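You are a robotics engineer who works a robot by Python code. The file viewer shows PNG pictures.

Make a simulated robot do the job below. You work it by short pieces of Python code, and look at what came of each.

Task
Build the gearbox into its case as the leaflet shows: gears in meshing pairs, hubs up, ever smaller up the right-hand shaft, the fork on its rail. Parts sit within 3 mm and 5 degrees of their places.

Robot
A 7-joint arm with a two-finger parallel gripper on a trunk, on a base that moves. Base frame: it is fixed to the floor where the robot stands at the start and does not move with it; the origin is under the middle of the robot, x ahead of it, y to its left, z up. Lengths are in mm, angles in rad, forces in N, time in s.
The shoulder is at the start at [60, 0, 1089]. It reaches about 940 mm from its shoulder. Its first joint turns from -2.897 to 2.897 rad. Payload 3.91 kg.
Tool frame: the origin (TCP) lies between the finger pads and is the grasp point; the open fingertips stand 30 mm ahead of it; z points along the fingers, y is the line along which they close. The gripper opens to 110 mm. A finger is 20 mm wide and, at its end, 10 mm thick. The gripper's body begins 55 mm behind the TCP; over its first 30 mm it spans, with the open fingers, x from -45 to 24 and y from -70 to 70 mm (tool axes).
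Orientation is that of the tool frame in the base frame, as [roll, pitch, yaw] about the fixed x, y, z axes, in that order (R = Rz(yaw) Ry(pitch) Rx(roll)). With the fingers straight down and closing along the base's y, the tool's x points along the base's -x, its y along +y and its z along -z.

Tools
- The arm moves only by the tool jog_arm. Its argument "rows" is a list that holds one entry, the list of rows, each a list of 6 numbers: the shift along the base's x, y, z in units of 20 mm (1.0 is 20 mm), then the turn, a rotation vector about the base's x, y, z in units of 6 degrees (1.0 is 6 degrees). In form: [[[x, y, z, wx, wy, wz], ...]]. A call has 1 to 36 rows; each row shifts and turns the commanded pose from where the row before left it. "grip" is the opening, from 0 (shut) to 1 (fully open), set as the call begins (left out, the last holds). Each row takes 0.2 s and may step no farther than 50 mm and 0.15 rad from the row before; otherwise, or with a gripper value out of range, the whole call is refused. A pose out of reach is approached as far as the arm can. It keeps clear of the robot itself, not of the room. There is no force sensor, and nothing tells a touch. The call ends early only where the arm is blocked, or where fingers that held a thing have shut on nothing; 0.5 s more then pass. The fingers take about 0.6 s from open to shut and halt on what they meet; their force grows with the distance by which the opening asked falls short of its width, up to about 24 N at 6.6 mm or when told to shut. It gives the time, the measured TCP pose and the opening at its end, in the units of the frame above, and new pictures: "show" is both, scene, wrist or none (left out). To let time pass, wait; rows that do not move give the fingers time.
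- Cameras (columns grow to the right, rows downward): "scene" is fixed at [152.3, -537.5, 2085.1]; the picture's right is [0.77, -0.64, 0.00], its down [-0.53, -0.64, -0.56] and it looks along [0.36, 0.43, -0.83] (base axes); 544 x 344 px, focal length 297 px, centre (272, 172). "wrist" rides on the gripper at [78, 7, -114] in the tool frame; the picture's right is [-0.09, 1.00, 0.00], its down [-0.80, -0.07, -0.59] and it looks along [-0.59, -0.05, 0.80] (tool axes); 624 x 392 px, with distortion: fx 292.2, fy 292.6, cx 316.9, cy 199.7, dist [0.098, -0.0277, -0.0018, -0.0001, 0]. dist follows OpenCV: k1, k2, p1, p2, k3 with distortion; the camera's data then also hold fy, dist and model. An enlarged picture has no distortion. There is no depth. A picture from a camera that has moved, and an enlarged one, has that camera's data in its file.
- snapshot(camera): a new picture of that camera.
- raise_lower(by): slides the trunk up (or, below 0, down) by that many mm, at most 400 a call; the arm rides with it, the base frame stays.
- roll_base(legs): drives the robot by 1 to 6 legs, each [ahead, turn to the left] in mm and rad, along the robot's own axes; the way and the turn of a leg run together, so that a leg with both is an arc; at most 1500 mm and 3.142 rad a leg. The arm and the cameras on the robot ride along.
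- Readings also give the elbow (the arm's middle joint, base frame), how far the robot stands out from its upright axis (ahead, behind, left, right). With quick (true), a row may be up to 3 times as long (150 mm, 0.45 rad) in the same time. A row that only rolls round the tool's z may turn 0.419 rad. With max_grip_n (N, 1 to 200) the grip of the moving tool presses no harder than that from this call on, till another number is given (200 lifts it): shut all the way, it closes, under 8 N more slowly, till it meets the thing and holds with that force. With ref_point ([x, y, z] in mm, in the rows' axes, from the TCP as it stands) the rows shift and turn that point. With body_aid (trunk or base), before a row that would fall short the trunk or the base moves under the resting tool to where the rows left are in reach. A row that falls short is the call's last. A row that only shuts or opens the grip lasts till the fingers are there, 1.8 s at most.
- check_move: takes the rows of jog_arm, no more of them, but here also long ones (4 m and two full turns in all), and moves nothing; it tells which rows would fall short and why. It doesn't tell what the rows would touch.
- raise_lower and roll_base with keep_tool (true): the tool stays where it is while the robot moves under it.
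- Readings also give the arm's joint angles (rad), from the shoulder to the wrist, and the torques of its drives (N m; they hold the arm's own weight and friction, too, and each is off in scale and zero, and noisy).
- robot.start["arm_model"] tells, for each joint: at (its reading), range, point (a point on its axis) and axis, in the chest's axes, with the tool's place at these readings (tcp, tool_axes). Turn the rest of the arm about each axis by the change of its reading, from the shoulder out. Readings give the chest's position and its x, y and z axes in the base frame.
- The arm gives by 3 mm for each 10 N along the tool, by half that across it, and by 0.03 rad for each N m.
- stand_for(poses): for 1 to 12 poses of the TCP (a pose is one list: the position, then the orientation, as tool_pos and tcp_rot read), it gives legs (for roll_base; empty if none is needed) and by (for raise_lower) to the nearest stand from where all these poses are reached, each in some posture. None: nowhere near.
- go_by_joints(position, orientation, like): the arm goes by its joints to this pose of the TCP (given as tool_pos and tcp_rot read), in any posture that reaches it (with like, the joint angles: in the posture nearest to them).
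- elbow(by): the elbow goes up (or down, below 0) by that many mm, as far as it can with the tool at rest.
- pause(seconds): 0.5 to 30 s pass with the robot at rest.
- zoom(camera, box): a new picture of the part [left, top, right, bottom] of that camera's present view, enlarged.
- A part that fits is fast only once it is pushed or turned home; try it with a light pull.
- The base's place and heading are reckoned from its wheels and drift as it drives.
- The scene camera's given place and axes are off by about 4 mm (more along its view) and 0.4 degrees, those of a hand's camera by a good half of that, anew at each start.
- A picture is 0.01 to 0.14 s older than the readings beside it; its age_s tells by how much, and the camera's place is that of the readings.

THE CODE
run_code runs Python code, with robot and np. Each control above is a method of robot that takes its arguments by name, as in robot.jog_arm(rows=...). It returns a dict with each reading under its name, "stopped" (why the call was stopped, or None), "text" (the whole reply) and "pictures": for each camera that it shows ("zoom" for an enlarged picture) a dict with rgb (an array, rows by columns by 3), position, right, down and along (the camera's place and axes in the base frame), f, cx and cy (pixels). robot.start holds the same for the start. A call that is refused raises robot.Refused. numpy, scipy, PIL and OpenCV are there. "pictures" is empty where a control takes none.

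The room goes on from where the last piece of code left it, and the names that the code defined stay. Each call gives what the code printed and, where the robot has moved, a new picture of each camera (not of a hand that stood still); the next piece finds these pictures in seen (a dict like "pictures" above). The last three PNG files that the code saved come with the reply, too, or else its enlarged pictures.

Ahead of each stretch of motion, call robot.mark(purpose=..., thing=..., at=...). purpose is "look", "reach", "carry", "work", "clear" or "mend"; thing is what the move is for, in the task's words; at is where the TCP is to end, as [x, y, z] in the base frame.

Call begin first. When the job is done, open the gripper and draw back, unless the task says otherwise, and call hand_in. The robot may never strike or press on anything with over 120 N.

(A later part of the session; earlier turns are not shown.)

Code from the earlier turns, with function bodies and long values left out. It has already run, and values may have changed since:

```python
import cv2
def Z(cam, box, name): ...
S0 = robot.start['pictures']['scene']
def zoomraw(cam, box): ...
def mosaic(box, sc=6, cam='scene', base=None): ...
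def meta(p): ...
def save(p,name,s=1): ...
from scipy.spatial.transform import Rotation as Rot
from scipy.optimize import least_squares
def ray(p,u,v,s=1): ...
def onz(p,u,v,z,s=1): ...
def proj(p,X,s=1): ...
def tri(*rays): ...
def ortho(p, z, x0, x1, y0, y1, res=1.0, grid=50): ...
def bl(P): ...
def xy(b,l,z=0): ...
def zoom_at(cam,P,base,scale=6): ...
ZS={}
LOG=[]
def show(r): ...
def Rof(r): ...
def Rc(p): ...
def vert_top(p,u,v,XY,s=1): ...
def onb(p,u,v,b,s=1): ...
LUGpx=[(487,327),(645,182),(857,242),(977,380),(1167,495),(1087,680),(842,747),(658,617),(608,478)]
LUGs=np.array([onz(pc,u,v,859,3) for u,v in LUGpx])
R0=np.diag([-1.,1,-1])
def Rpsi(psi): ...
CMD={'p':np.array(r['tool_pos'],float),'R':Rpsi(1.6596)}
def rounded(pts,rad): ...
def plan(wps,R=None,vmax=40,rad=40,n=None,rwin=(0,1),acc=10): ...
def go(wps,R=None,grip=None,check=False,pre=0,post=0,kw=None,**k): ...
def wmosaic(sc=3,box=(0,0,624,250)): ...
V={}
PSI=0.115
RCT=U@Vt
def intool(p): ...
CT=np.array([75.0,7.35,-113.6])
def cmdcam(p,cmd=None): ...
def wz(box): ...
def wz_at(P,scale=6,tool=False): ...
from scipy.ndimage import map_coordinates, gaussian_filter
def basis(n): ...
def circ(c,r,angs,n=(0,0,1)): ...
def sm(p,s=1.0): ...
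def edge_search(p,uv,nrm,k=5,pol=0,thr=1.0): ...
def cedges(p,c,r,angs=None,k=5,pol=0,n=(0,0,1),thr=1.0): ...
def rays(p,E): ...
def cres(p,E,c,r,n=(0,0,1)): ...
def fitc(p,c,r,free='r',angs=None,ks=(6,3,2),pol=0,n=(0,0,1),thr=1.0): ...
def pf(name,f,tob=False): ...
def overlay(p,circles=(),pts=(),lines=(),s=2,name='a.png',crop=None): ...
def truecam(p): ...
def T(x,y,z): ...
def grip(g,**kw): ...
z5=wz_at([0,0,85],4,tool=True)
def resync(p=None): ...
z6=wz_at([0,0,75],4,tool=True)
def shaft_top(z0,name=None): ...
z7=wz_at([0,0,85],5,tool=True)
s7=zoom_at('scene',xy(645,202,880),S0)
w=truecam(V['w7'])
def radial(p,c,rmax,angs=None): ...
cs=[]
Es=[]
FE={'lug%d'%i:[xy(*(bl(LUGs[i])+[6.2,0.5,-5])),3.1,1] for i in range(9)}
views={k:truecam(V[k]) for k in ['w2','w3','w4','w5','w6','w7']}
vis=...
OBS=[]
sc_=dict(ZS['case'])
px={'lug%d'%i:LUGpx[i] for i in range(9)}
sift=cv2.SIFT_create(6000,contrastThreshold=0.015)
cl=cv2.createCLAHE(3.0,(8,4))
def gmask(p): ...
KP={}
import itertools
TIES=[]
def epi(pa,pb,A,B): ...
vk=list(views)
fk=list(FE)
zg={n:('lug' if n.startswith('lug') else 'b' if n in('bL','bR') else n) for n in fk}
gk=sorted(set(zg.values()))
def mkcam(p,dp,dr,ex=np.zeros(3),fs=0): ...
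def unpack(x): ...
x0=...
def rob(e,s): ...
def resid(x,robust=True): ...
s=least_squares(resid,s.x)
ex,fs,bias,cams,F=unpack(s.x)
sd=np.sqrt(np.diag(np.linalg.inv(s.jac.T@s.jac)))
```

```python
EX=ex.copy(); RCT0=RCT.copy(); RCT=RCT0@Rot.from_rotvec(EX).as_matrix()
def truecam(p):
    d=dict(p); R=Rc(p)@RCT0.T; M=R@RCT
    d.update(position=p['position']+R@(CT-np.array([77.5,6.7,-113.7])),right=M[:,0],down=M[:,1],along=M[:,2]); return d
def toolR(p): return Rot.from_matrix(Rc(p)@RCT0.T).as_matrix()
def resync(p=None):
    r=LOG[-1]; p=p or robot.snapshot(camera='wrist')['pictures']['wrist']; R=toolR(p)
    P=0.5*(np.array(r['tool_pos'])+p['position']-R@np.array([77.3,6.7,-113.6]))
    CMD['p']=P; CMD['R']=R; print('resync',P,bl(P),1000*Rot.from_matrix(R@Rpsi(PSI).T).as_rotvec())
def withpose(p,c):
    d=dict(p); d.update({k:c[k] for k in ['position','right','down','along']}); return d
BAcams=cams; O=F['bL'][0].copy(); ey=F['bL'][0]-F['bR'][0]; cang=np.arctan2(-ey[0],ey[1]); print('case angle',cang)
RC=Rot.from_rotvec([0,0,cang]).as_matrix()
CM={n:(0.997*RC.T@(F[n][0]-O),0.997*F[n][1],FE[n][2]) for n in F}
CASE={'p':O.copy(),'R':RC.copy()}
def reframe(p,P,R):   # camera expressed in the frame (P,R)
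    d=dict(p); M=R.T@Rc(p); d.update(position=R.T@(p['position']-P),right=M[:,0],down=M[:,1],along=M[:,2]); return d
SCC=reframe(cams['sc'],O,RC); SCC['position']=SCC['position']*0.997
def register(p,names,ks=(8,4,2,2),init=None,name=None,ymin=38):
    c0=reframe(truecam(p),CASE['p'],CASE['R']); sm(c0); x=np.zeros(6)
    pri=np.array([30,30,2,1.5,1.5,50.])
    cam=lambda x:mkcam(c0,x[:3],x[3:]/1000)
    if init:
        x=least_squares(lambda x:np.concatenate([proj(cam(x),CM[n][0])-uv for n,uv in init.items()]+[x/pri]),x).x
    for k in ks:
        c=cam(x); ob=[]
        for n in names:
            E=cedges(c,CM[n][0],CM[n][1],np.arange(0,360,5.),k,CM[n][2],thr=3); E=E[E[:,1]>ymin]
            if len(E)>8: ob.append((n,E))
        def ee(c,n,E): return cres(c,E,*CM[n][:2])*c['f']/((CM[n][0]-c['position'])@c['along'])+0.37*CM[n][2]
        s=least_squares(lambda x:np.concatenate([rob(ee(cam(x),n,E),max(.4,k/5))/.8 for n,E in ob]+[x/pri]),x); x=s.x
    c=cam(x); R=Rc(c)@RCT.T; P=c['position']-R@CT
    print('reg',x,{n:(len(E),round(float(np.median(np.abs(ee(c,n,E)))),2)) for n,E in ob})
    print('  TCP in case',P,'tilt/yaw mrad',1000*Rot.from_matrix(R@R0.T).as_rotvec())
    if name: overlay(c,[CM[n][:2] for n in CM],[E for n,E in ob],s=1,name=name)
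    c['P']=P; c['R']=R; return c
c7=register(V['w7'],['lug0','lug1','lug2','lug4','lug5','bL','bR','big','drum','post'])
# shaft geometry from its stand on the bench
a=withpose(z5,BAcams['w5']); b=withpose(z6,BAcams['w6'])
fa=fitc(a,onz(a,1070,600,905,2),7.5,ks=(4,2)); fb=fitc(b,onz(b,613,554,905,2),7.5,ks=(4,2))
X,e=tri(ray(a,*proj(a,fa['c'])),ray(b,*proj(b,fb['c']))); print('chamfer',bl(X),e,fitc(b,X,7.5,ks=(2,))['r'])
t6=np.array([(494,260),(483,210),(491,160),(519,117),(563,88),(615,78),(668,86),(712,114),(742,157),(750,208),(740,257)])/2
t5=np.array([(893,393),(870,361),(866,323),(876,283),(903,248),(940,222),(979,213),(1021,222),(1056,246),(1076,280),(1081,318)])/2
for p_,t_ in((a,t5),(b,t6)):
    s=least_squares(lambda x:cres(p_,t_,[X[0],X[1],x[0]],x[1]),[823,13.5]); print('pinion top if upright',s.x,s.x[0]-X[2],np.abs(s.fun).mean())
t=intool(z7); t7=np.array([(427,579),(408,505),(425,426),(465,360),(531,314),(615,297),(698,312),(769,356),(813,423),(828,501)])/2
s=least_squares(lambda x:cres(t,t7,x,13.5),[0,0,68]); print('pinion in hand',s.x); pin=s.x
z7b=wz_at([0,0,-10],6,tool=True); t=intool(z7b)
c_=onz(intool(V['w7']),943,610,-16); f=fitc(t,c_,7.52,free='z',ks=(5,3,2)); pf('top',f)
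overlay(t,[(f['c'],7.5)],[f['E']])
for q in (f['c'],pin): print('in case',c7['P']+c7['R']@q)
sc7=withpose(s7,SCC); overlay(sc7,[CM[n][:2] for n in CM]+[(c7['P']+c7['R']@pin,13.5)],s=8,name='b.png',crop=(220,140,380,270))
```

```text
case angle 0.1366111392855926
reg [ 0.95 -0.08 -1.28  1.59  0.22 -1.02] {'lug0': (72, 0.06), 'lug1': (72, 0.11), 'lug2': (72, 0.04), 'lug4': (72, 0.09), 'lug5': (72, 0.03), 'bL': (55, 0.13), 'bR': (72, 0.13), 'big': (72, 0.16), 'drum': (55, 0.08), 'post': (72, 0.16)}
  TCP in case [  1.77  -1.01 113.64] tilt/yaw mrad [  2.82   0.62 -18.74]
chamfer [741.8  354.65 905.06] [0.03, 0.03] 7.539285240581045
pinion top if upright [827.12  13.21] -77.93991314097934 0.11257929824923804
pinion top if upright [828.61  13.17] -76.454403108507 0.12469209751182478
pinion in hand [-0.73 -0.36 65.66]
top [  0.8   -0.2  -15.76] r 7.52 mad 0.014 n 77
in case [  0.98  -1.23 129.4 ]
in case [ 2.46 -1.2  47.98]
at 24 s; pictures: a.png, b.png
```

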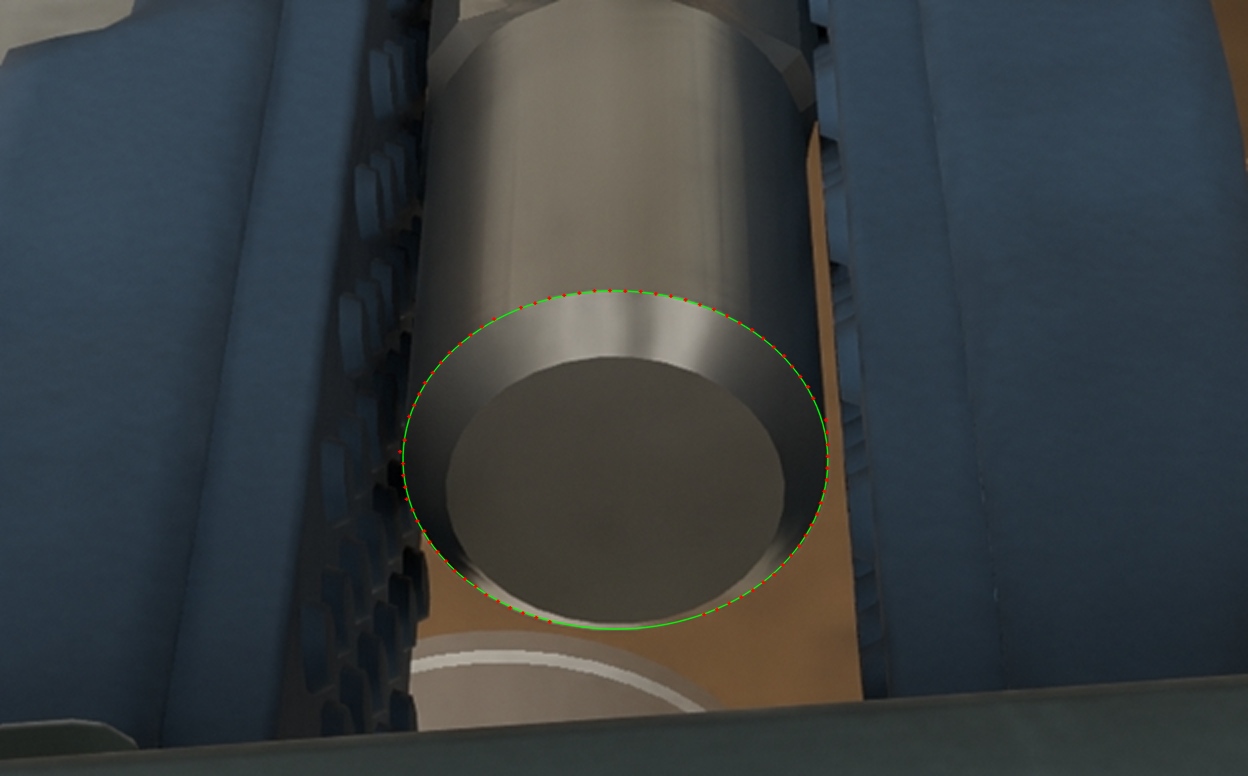

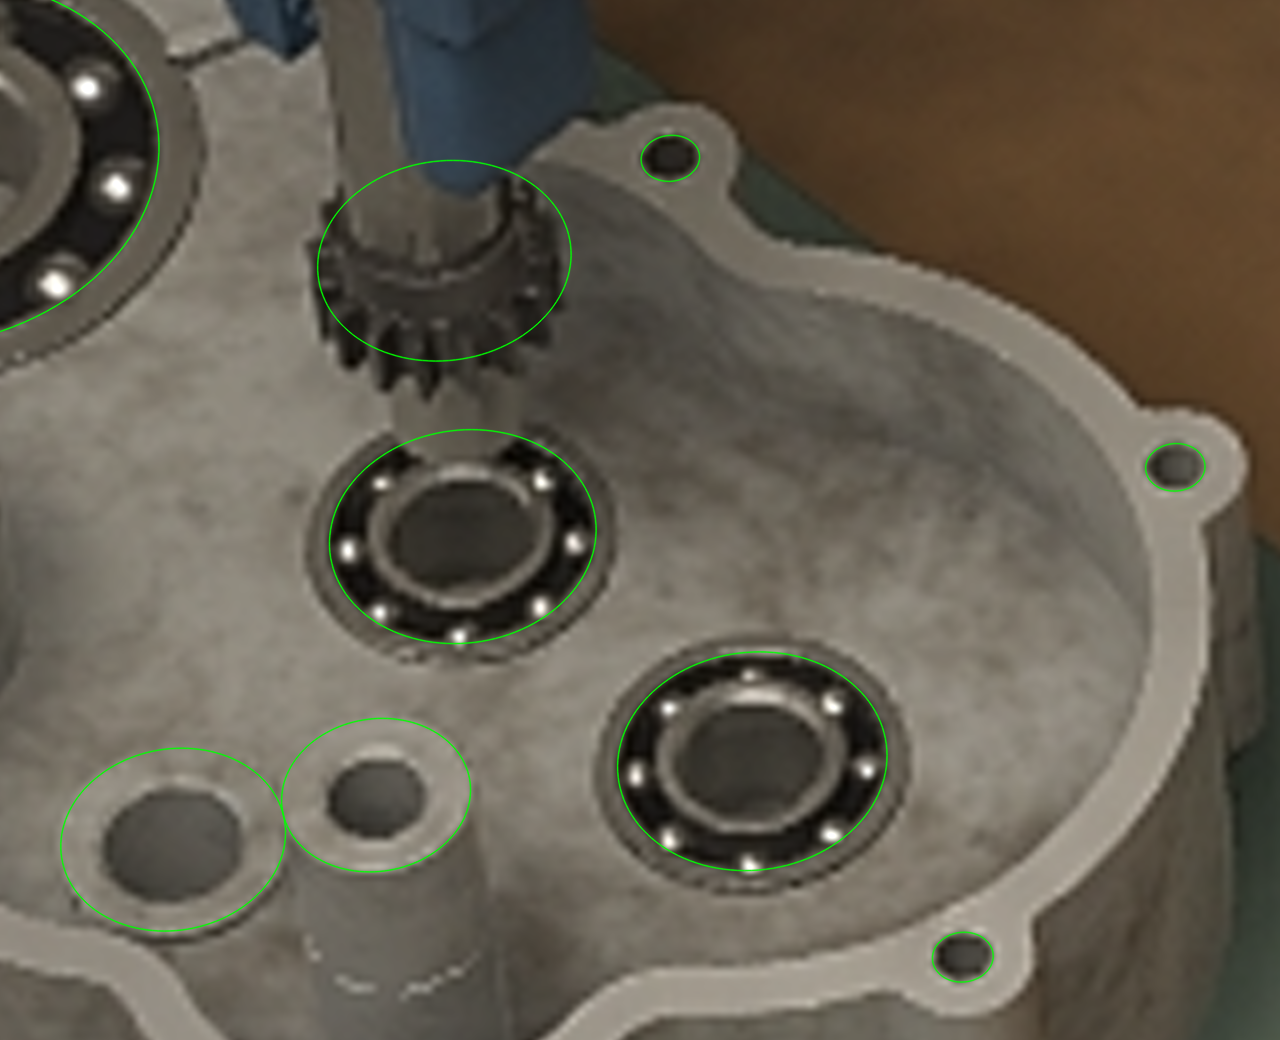

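```python
def C(dx,dy,dz): return CMD['p']+CASE['R']@np.array([dx,dy,dz],float)
r=go([C(-0.95,1.2,-12),C(-0.95,1.2,-39)],grip=0,vmax=7,acc=4,rad=5)
if r['stopped']: resync()
V['w8']=wmosaic()
c8=register(V['w8'],['lug0','lug1','lug2','lug4','lug5','bR','big','drum','post'],name='a.png')
def top_in_hand(c0,r_=7.52,name=None):
    z=wz_at(c0,6,tool=True); t=intool(z); f=fitc(t,c0,r_,free='z',ks=(6,3,2)); pf('top in hand',f)
    if name: overlay(t,[(f['c'],r_)],[f['E']],name=name)
    return f['c']
th=top_in_hand(f['c']); print(c8['P']+c8['R']@th)
z8=wz_at([0,0,75],5,tool=True); save(z8,'b.png',2)
```

```text
t 25.7 stop None pos [615.6 292.  906.1] bl [650.14 203.82 906.1 ] rot [-3.139, 0.0, -3.027] w 16.3
  q [1.419, 0.476, -0.415, 2.288, 0.433, 0.45, -0.644] tau [-0.13, -18.26, -0.31, -3.79, 0.17, 0.38, 0.08] base [248.8, 273.0, 1.66] chest [253.0, 276.0, 1088.5]
  rows 8 meas-cmd [-0.28  2.61  0.1 ] rot err mrad [-2.58 -0.3  -0.41]
reg [ 0.64 -1.87 -1.98  0.23  0.33  1.62] {'lug0': (72, 0.06), 'lug1': (72, 0.08), 'lug2': (72, 0.09), 'lug4': (72, 0.05), 'lug5': (72, 0.02), 'bR': (72, 0.2), 'big': (72, 0.25), 'drum': (72, 0.23), 'post': (71, 0.23)}
  TCP in case [ 0.59  0.63 75.15] tilt/yaw mrad [ -1.93   0.76 -19.82]
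top in hand [  0.84  -0.2  -15.81] r 7.52 mad 0.014 n 80
[-0.24  0.48 90.97]
at 26 s; pictures: scene, wrist, a.png, b.png
```

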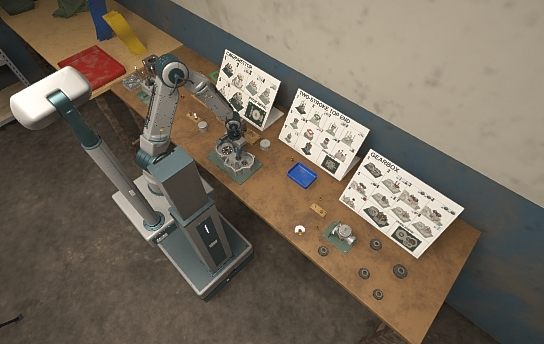

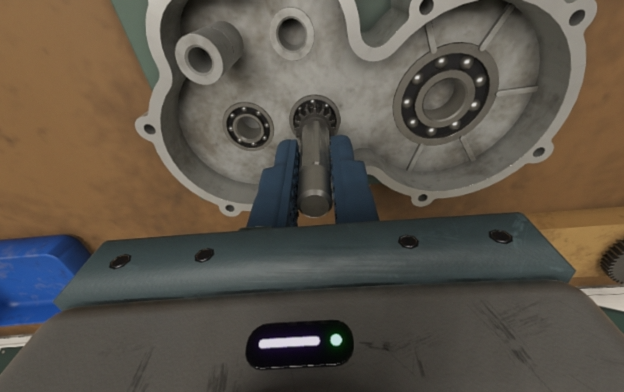

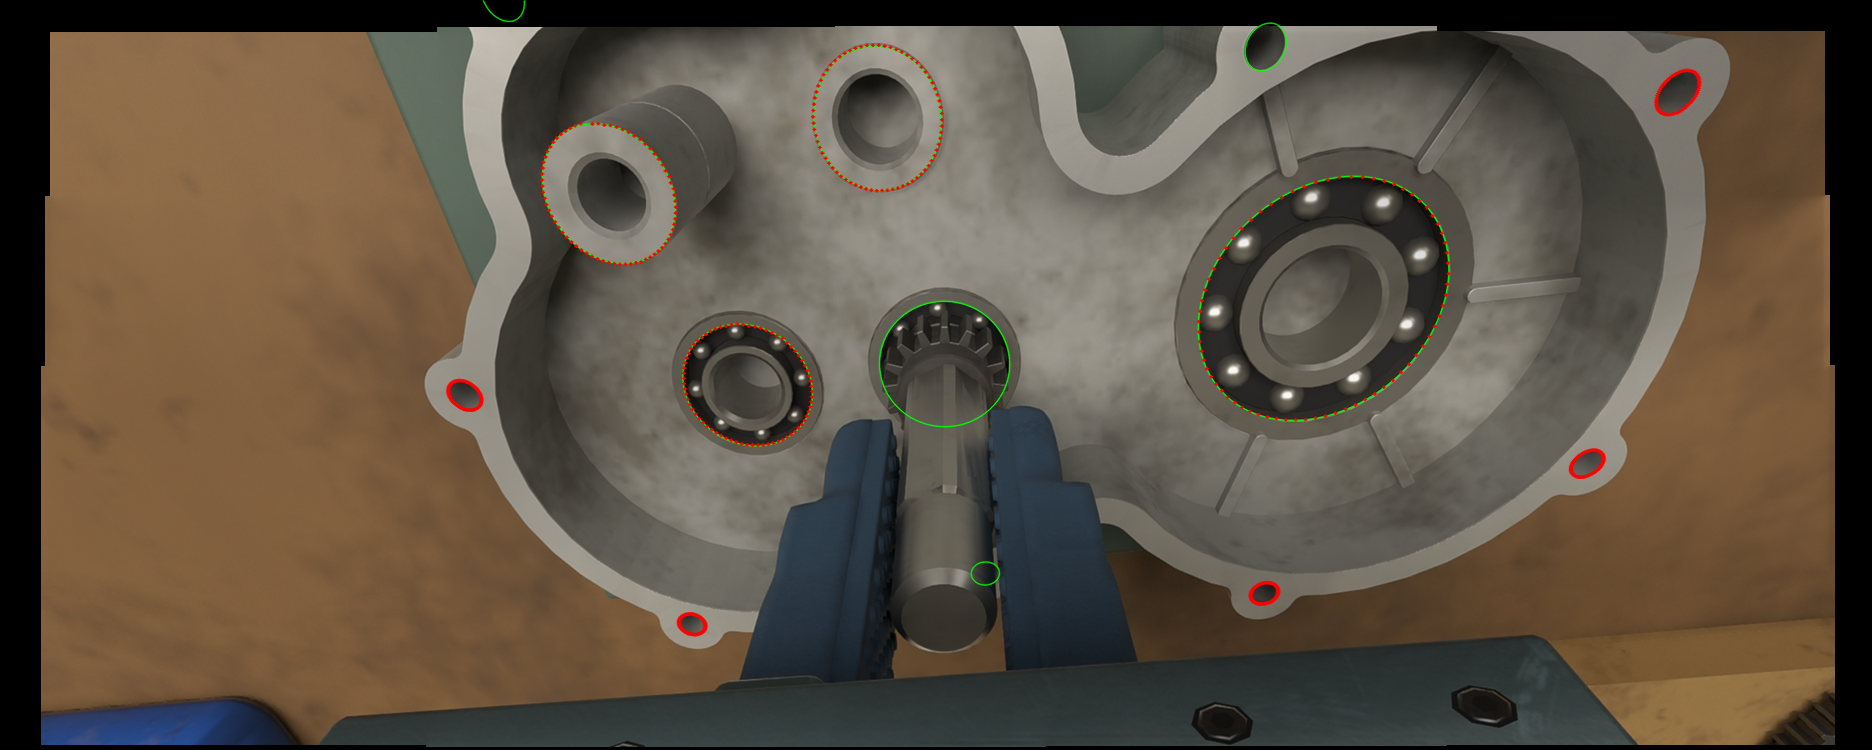

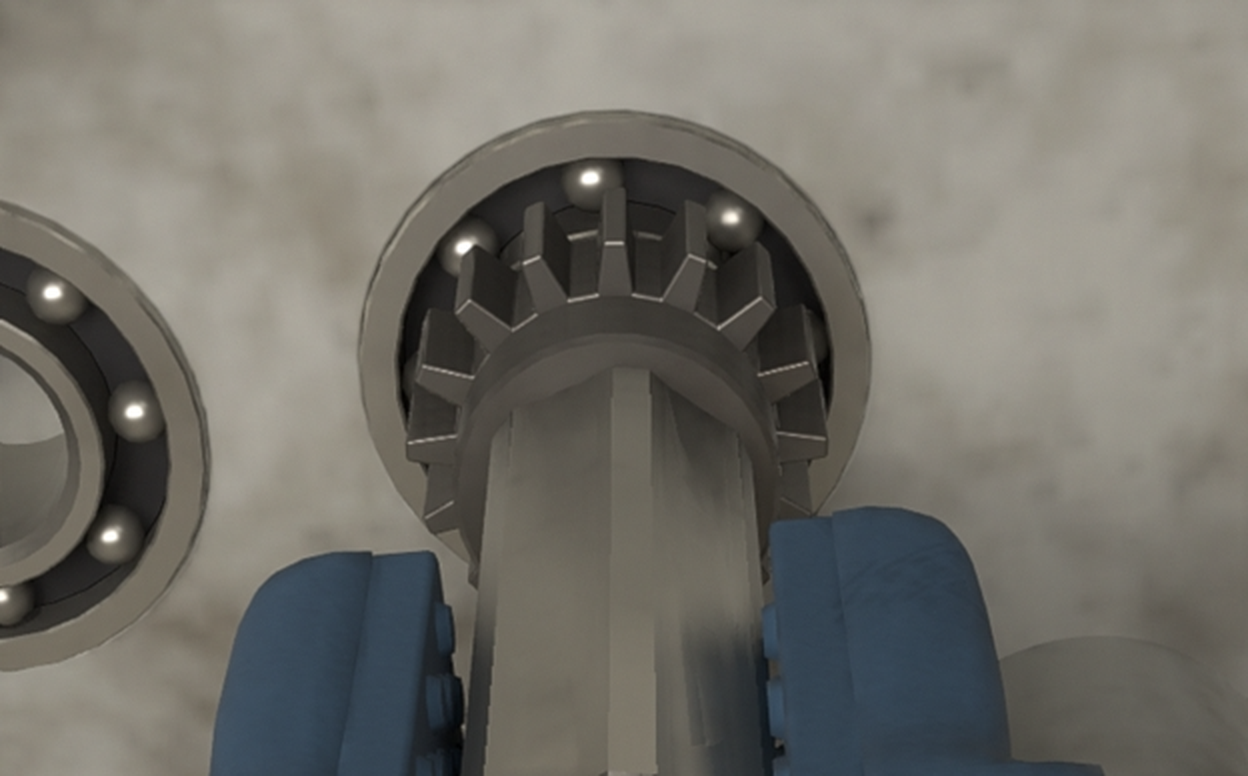

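```python
robot.mark(purpose='work',thing='left-hand shaft',at=C(0,0,-4).tolist())
r=go([C(0.1,-0.2,-4.5)],grip=0,vmax=2,acc=2)
if r['stopped']: resync()
V['w9']=wmosaic()
c9=register(V['w9'],['lug0','lug1','lug2','lug4','lug5','bR','big','drum','post'])
th=top_in_hand(th); print(c9['P']+c9['R']@th)
# bore depth of right bearing, drum seat and post
zb=wz_at(CASE['p']+CASE['R']@CM['bR'][0],6); cb=withpose(zb,c9)
overlay(cb,[(CM['bR'][0],8.6),(CM['bR'][0]-[0,0,.8],7.8),(CM['bR'][0]-[0,0,18],7.8)],name='a.png')
zd=wz_at(CASE['p']+CASE['R']@CM['drum'][0],6); cd=withpose(zd,c9)
overlay(cd,[(CM['drum'][0],8.5),(CM['drum'][0]-[0,0,1],7.4),(CM['drum'][0]-[0,0,18],7.4)],name='b.png')
```

```text
t 26.7 stop None pos [615.7 289.7 904.2] bl [649.92 201.53 904.2 ] rot [-3.141, 0.0, -3.027] w 16.3
  q [1.428, 0.482, -0.408, 2.285, 0.44, 0.449, -0.649] tau [-0.46, -13.59, -0.17, -2.96, 0.21, -0.27, 0.1] base [248.8, 273.0, 1.66] chest [252.5, 276.1, 1088.7]
  rows 4 meas-cmd [-0.3   0.49  2.7 ] rot err mrad [-0.59 -0.07 -0.41]
reg [ 1.08 -0.11 -1.63  0.99  1.47  2.52] {'lug0': (72, 0.09), 'lug1': (72, 0.07), 'lug2': (72, 0.08), 'lug4': (72, 0.06), 'lug5': (72, 0.04), 'bR': (72, 0.23), 'big': (72, 0.24), 'drum': (71, 0.23), 'post': (71, 0.24)}
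  TCP in case [ 0.68  0.4  73.77] tilt/yaw mrad [  0.79   1.11 -19.92]
top in hand [  0.81  -0.23 -15.79] r 7.52 mad 0.013 n 80
[-0.12  0.18 89.56]
at 27 s; pictures: scene, wrist, a.png, b.png
```

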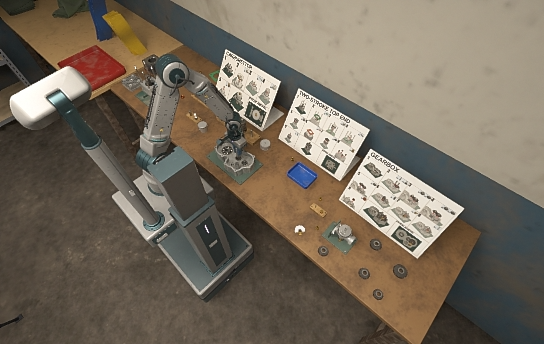

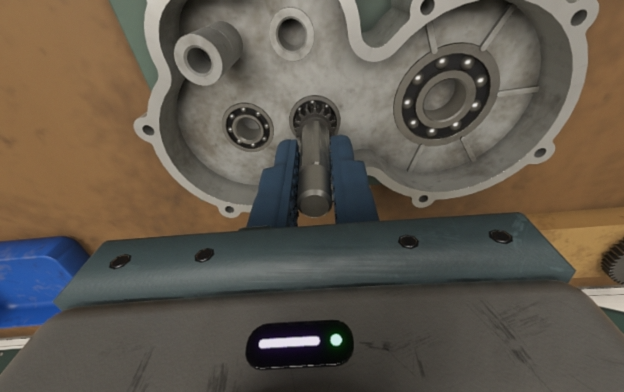

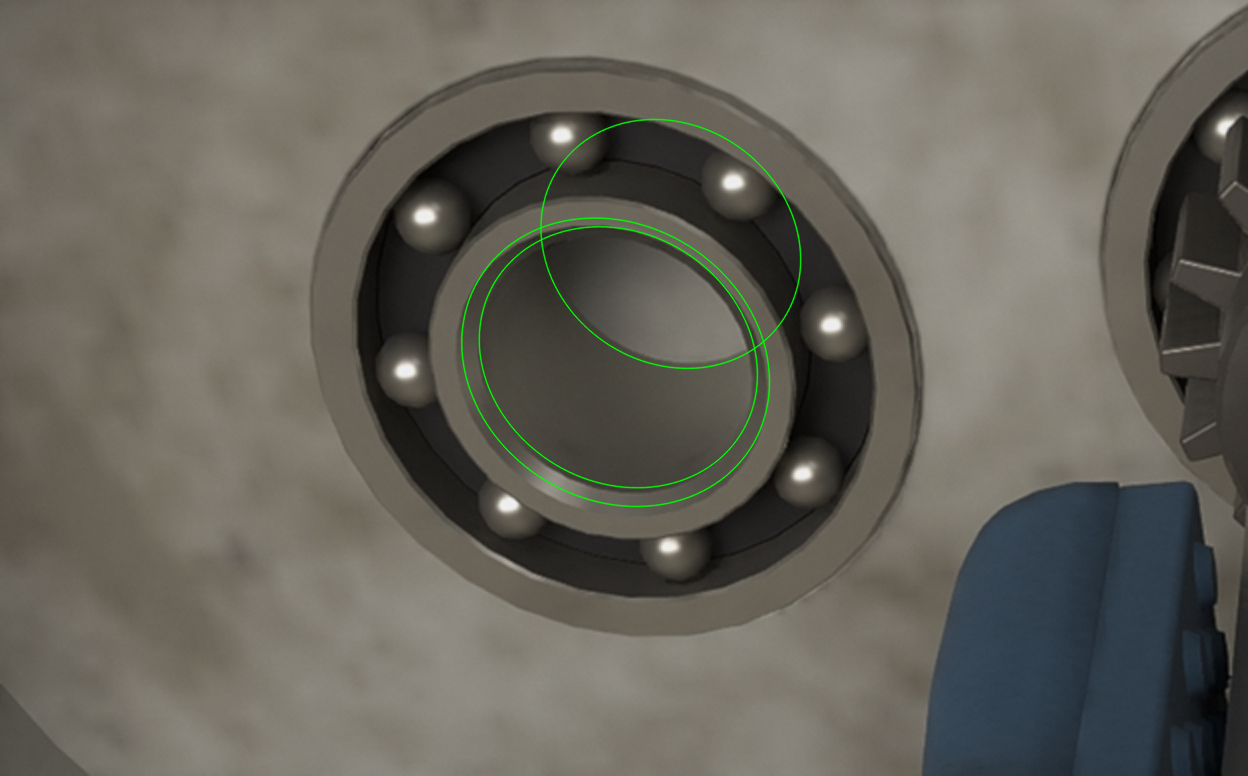

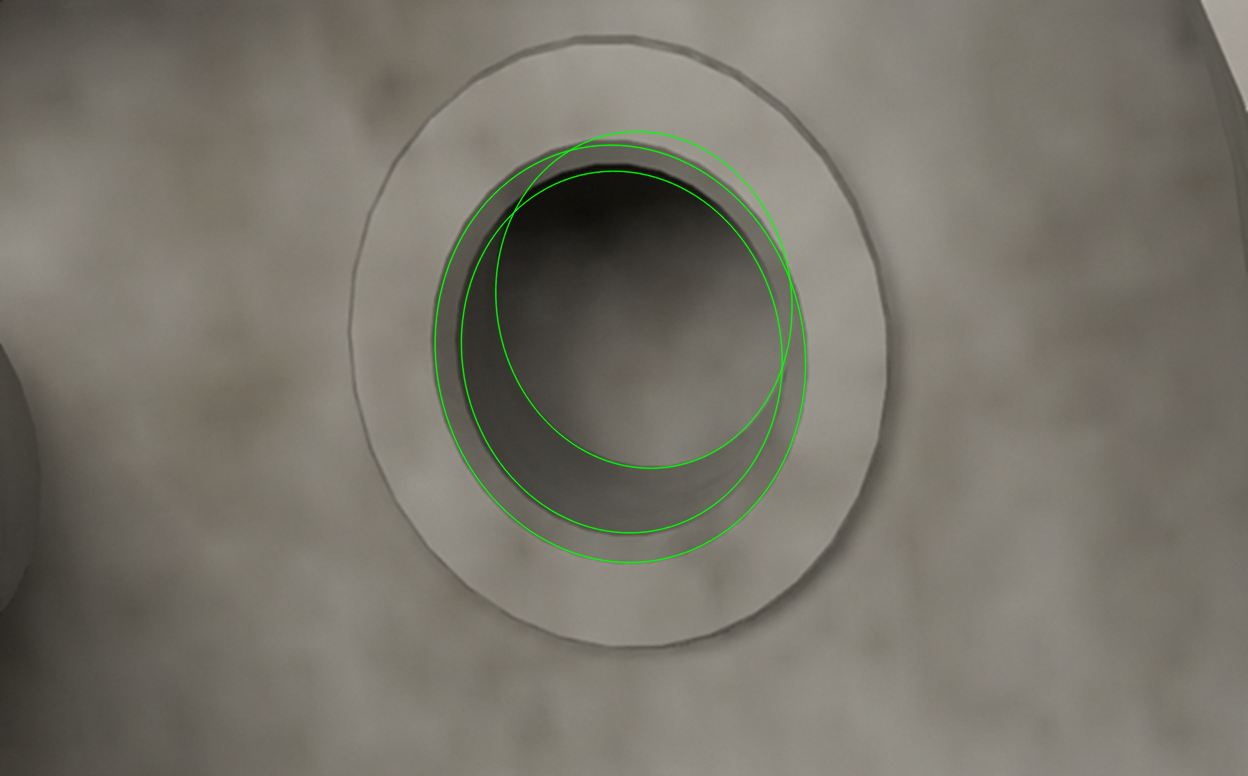

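```python
P3=[]
for a,b,A,B in TIES:
    if (a,b) in [('w2','w5'),('w2','w6'),('w2','w3'),('w5','w7'),('w3','w5')]:
        for u,v in zip(A,B):
            X,e=tri(ray(BAcams[a],*u),ray(BAcams[b],*v))
            if e[0]<0.1: P3.append(X)
P3=np.array(P3); h,ed=np.histogram(P3[:,2],np.arange(790,835,1.)); print(dict(zip(ed[:-1].astype(int).tolist(),h.tolist())))
ZB=np.median(P3[(P3[:,2]>795)&(P3[:,2]<803),2]); print('bench',ZB,'case origin',O[2],'len',905.06-ZB)
z9=wz_at([0,0,75],6,tool=True); c=withpose(z9,c9)
overlay(c,[([0,0,0],13.2),([0,0,10],13.2),([0,0,0],14.6),([0,0,0],10.2)],name='a.png')
s9=withpose(zoom_at('scene',xy(645,202,880),S0),SCC); overlay(s9,[([0,0,0],13.2),([0,0,0],17.5)],s=8,name='b.png',crop=(220,140,380,270))
c=withpose(z8,c8)
for u,v,rr in [(616,188,13.2),(615,243,13.2),(615,295,10.1),(615,335,10.1)]:
    o,d=ray(c,u,v,2); print(o+d*(-rr-o[0])/d[0]-[0,0,1.4])
```

```text
{790: 0, 791: 0, 792: 2, 793: 2, 794: 6, 795: 24, 796: 37, 797: 23, 798: 24, 799: 15, 800: 9, 801: 11, 802: 3, 803: 1, 804: 1, 805: 0, 806: 3, 807: 0, 808: 12, 809: 4, 810: 1, 811: 0, 812: 0, 813: 0, 814: 2, 815: 3, 816: 10, 817: 10, 818: 101, 819: 30, 820: 2, 821: 0, 822: 1, 823: 0, 824: 1, 825: 2, 826: 7, 827: 106, 828: 65, 829: 6, 830: 5, 831: 2, 832: 0, 833: 0}
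bench 797.4906225093152 case origin 828.910642613983 len 107.5693774906847
[-13.2    1.61   0.92]
[-13.2    1.6   11.04]
[-10.1    1.25  11.33]
[-10.1    1.29  17.96]
at 27 s; pictures: a.png, b.png
```

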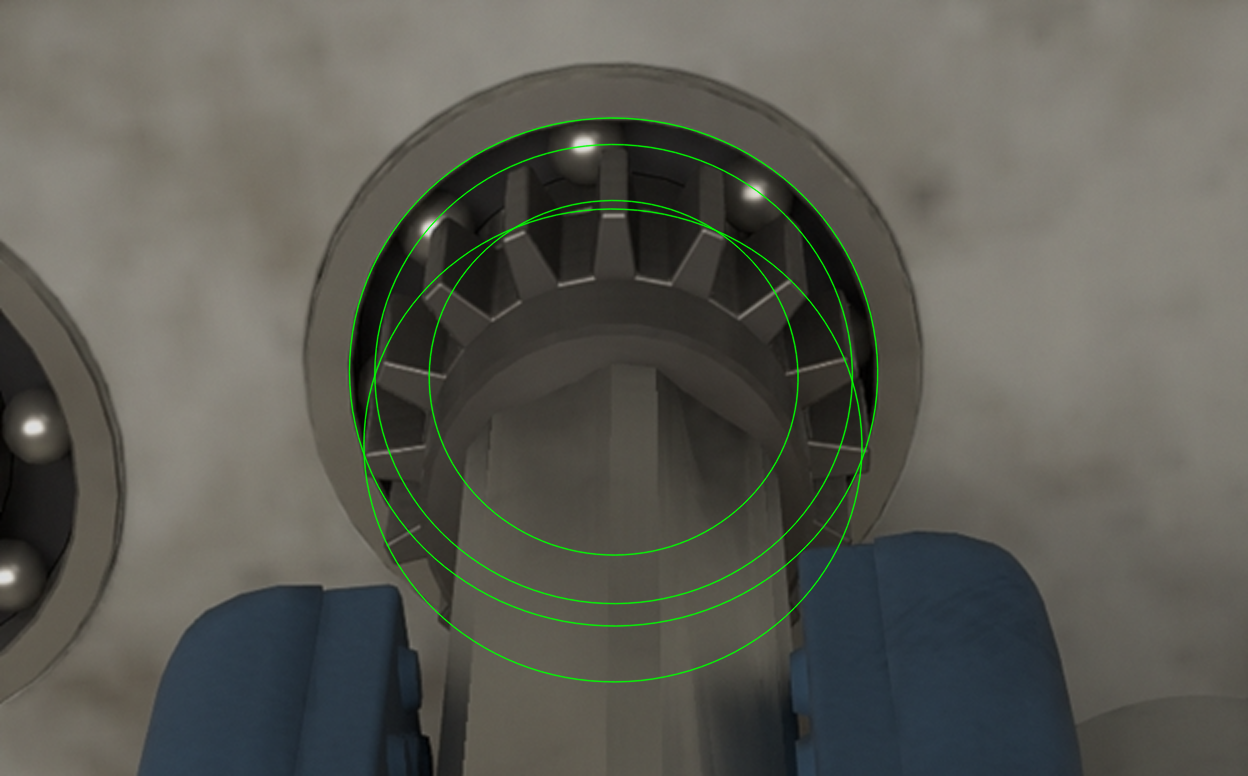

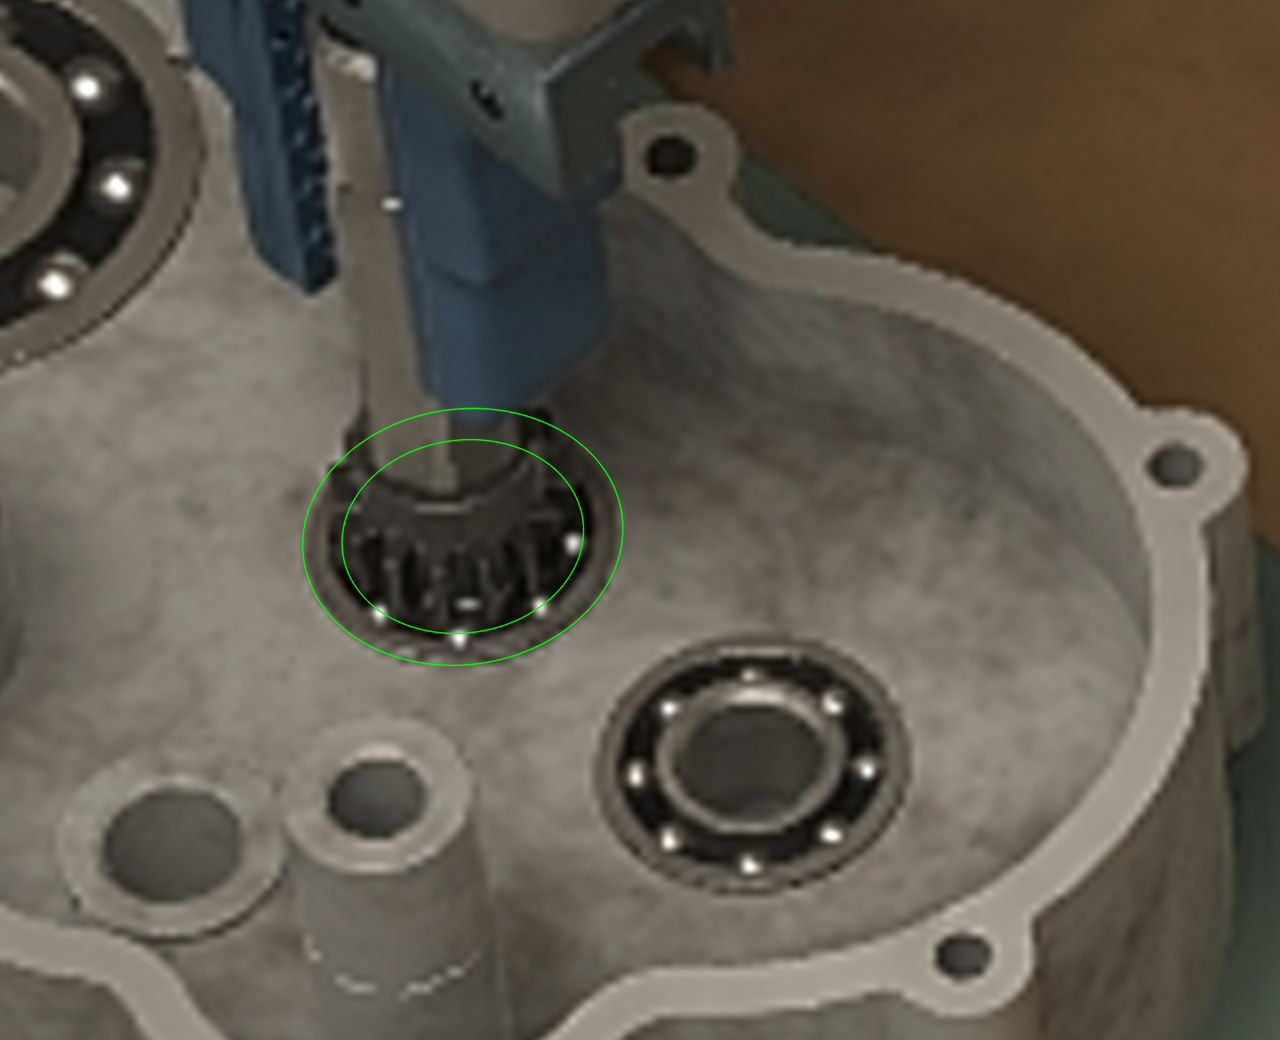

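```python
robot.mark(purpose='work',thing='left-hand shaft',at=C(0,0,5).tolist())
r=go([C(0,0,5.0)],grip=0,vmax=3,acc=3)
V['w10']=wmosaic(box=(130,0,600,230))
c10=register(V['w10'],['lug0','lug1','lug2','lug4','lug5','bR','big','drum','post'])
th=top_in_hand(th); print(c10['P']+c10['R']@th)
```

```text
t 27.4 stop None pos [616.1 290.6 906.6] bl [650.44 202.37 906.6 ] rot [-3.139, -0.002, -3.027] w 16.3
  q [1.421, 0.476, -0.415, 2.286, 0.433, 0.452, -0.644] tau [-1.01, -18.68, -1.53, -4.35, 0.08, 0.18, 0.12] base [248.8, 273.0, 1.66] chest [252.9, 276.0, 1088.3]
  rows 2 meas-cmd [0.1  1.39 0.1 ] rot err mrad [-2.8   1.69 -0.4 ]
reg [ 0.52 -1.04 -1.16 -0.03  0.63  1.16] {'lug0': (72, 0.08), 'lug1': (72, 0.1), 'lug2': (72, 0.06), 'lug4': (72, 0.04), 'lug5': (72, 0.05), 'bR': (72, 0.2), 'big': (72, 0.2), 'drum': (72, 0.25), 'post': (71, 0.24)}
  TCP in case [ 0.7   0.43 75.21] tilt/yaw mrad [ -0.6    1.71 -20.16]
top in hand [  0.83  -0.24 -15.82] r 7.52 mad 0.013 n 83
[-0.11  0.22 91.03]
at 27 s; pictures: scene, wrist, 285_zoom.png, 286_zoom.png, 287_zoom.png
```

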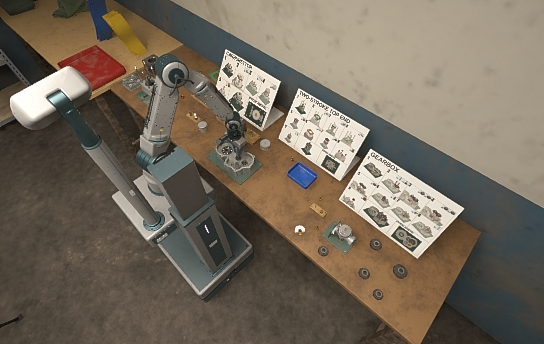

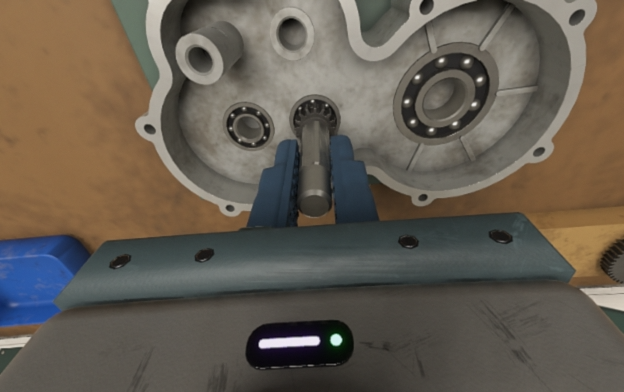

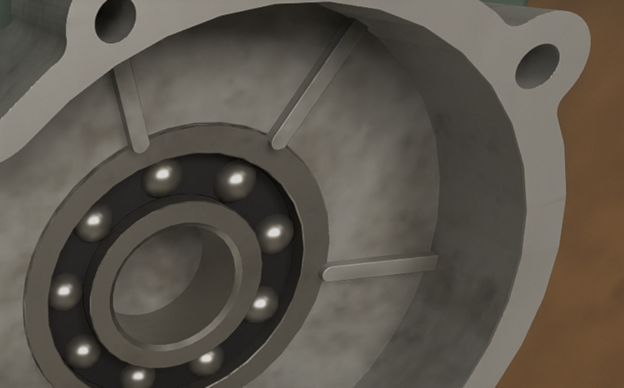

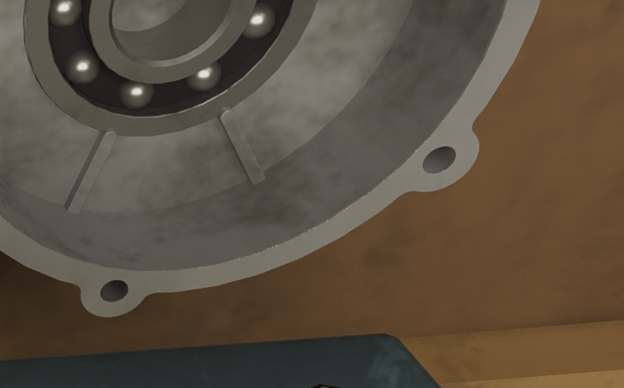

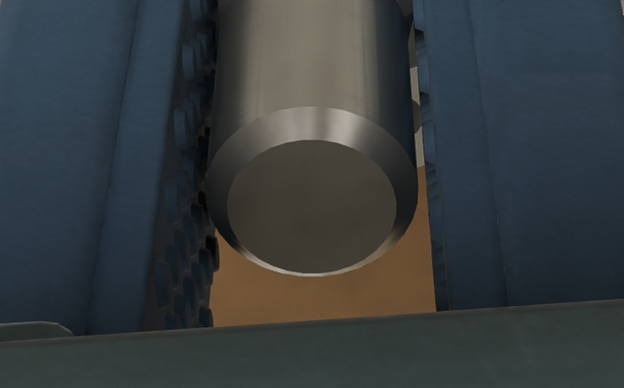

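```python
robot.mark(purpose='work',thing='left-hand shaft',at=C(0,0,-2).tolist())
r=go([C(0,0,-9.0)],grip=0,vmax=3,acc=3)
if r['stopped']: resync()
V['w11']=wmosaic(box=(130,0,600,230))
c11=register(V['w11'],['lug0','lug1','lug2','lug4','lug5','bR','big','drum','post'])
th=top_in_hand(th,name='a.png'); print(c11['P']+c11['R']@th)
for nm,(u,v),(u2,v2) in [('R',(1343,396),(1533,541)),('drum',(579,466),(428,646)),('rail',(367,420),(159,546))]:
    print(nm,[bl(x) if i==0 else x for i,x in enumerate(tri(ray(BAcams['w3'],u,v),ray(BAcams['w4'],u2,v2)))])
print(bl(tri(ray(BAcams['w3'],1343,396),ray(BAcams['w5'],1544,610))[0]))
```

```text
t 28.7 stop None pos [615.2 290.  902.7] bl [649.47 201.9  902.7 ] rot [3.14, 0.002, -3.027] w 15.9
  q [1.433, 0.483, -0.403, 2.285, 0.443, 0.443, -0.654] tau [-0.1, -11.6, 0.48, -1.39, 0.16, -0.71, 0.09] base [248.8, 273.0, 1.66] chest [252.2, 276.4, 1089.1]
  rows 4 meas-cmd [-0.8   0.79  5.2 ] rot err mrad [ 1.81 -1.8  -0.41]
reg [ 1.62 -0.01 -1.42 -0.54  1.22 -0.25] {'lug0': (72, 0.08), 'lug1': (72, 0.09), 'lug2': (72, 0.07), 'lug4': (72, 0.03), 'lug5': (72, 0.05), 'bR': (72, 0.18), 'big': (72, 0.19), 'drum': (72, 0.26), 'post': (71, 0.19)}
  TCP in case [ 0.94  0.09 72.57] tilt/yaw mrad [  1.23  -1.53 -20.48]
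top in hand [  2.68  -0.05 -18.9 ] r 7.52 mad 0.061 n 55
[-1.77  0.07 91.47]
R [array([809.72, 480.56, 911.2 ]), [1.64, 1.64]]
drum [array([807.35, 327.78, 914.29]), [0.92, 0.92]]
rail [array([802.18, 270.26, 887.7 ]), [2.04, 2.04]]
[812.59 481.32 907.54]
at 29 s; pictures: scene, wrist, a.png
```

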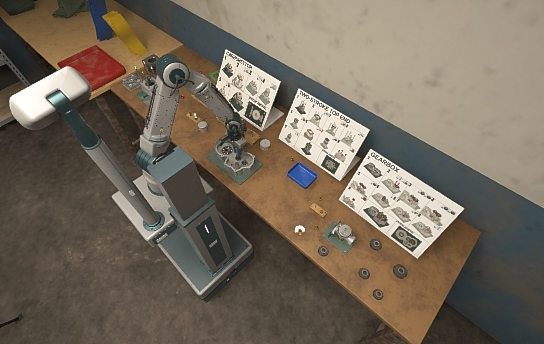

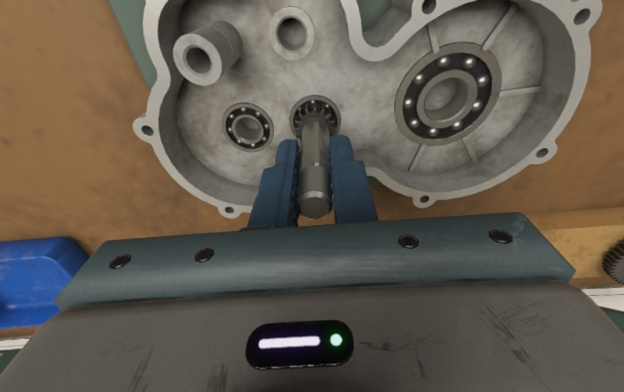

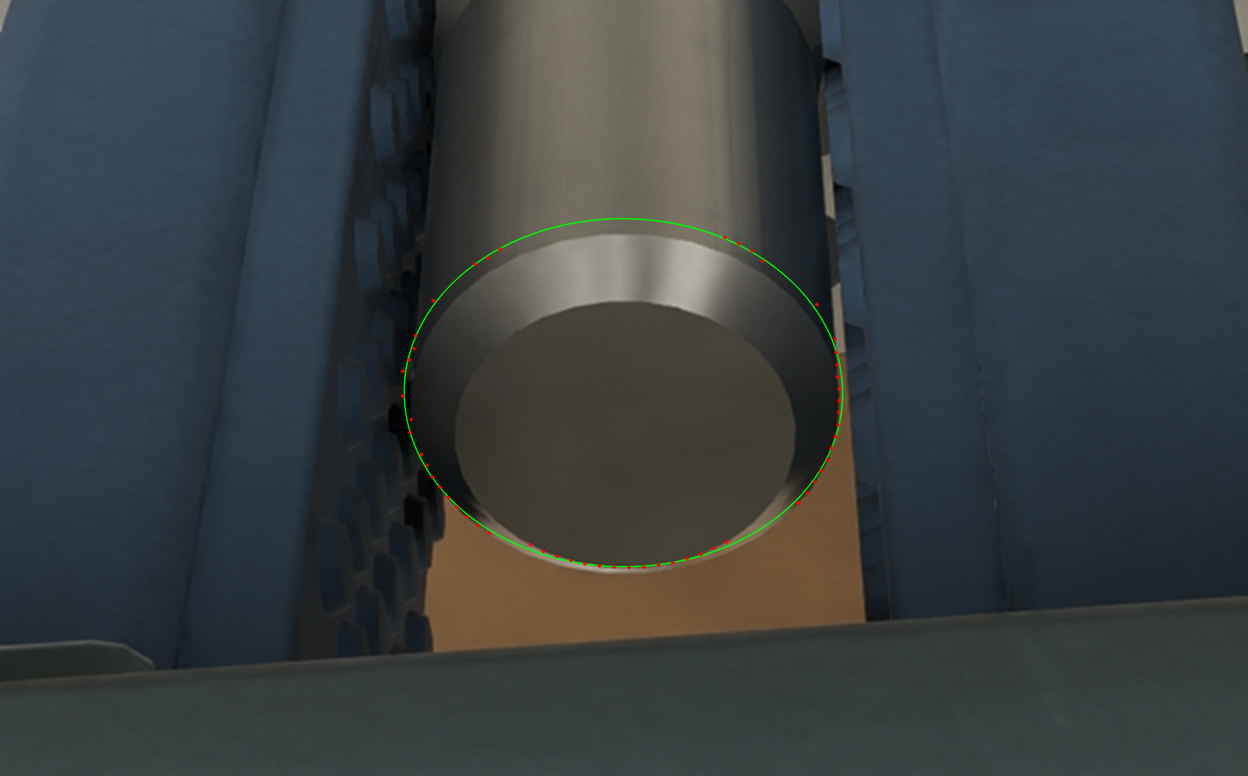

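```python
PSI=0.134
p=bl(CMD['p'])
robot.mark(purpose='clear',thing='left-hand shaft',at=xy(p[0],p[1],965).tolist())
r=go([xy(p[0],p[1],903)],grip=0.38,vmax=3,acc=3)
robot.mark(purpose='reach',thing='right-hand shaft',at=xy(812,479.5,895).tolist())
r=go([xy(p[0],p[1],985),xy(812,479.5,985),xy(812,479.5,955)],Rpsi(PSI),vmax=38,rad=[28,28],acc=9,rwin=(0.2,0.9))
zz=wz_at([0,0,80],3,tool=True); t=intool(zz); zR=zz
f=fitc(t,[0,0,47],7.54,free='z',ks=(8,4,2)); pf('top',f); overlay(t,[(f['c'],7.5)],[f['E']])
s_=withpose(zoom_at('scene',xy(645,202,880),S0),SCC); overlay(s_,[([0,0,89.6],7.5),([0,0,11],13.2)],s=4,name='b.png',crop=(120,40,440,320))
```

```text
t 29.4 stop None pos [616.2 291.4 903.4] bl [650.65 203.15 903.4 ] rot [3.14, 0.002, -3.027] w 42.0
  q [1.428, 0.48, -0.405, 2.29, 0.443, 0.442, -0.651] tau [-1.12, -18.79, -1.61, -3.57, 0.09, 0.1, 0.09] base [248.8, 273.0, 1.66] chest [251.8, 276.5, 1088.3]
  rows 2 meas-cmd [0.2  2.19 0.4 ] rot err mrad [ 1.81 -1.8  -0.41]
t 33.0 stop None pos [738.3 588.9 955.1] bl [812.82 480.84 955.1 ] rot [-3.139, -0.003, -3.011] w 42.0
  q [0.897, 0.707, -0.41, 1.625, 0.337, 0.883, 0.093] tau [0.16, -26.53, -2.68, -6.27, 0.18, -0.01, 0.13] base [248.8, 273.0, 1.66] chest [251.6, 276.6, 1088.4]
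  rows 16 meas-cmd [0.63 1.44 0.1 ] rot err mrad [-2.97  2.63 -3.4 ]
top [ 1.63 -1.99 45.49] r 7.54 mad 0.011 n 86
at 33 s; pictures: scene, wrist, a.png, b.png
```

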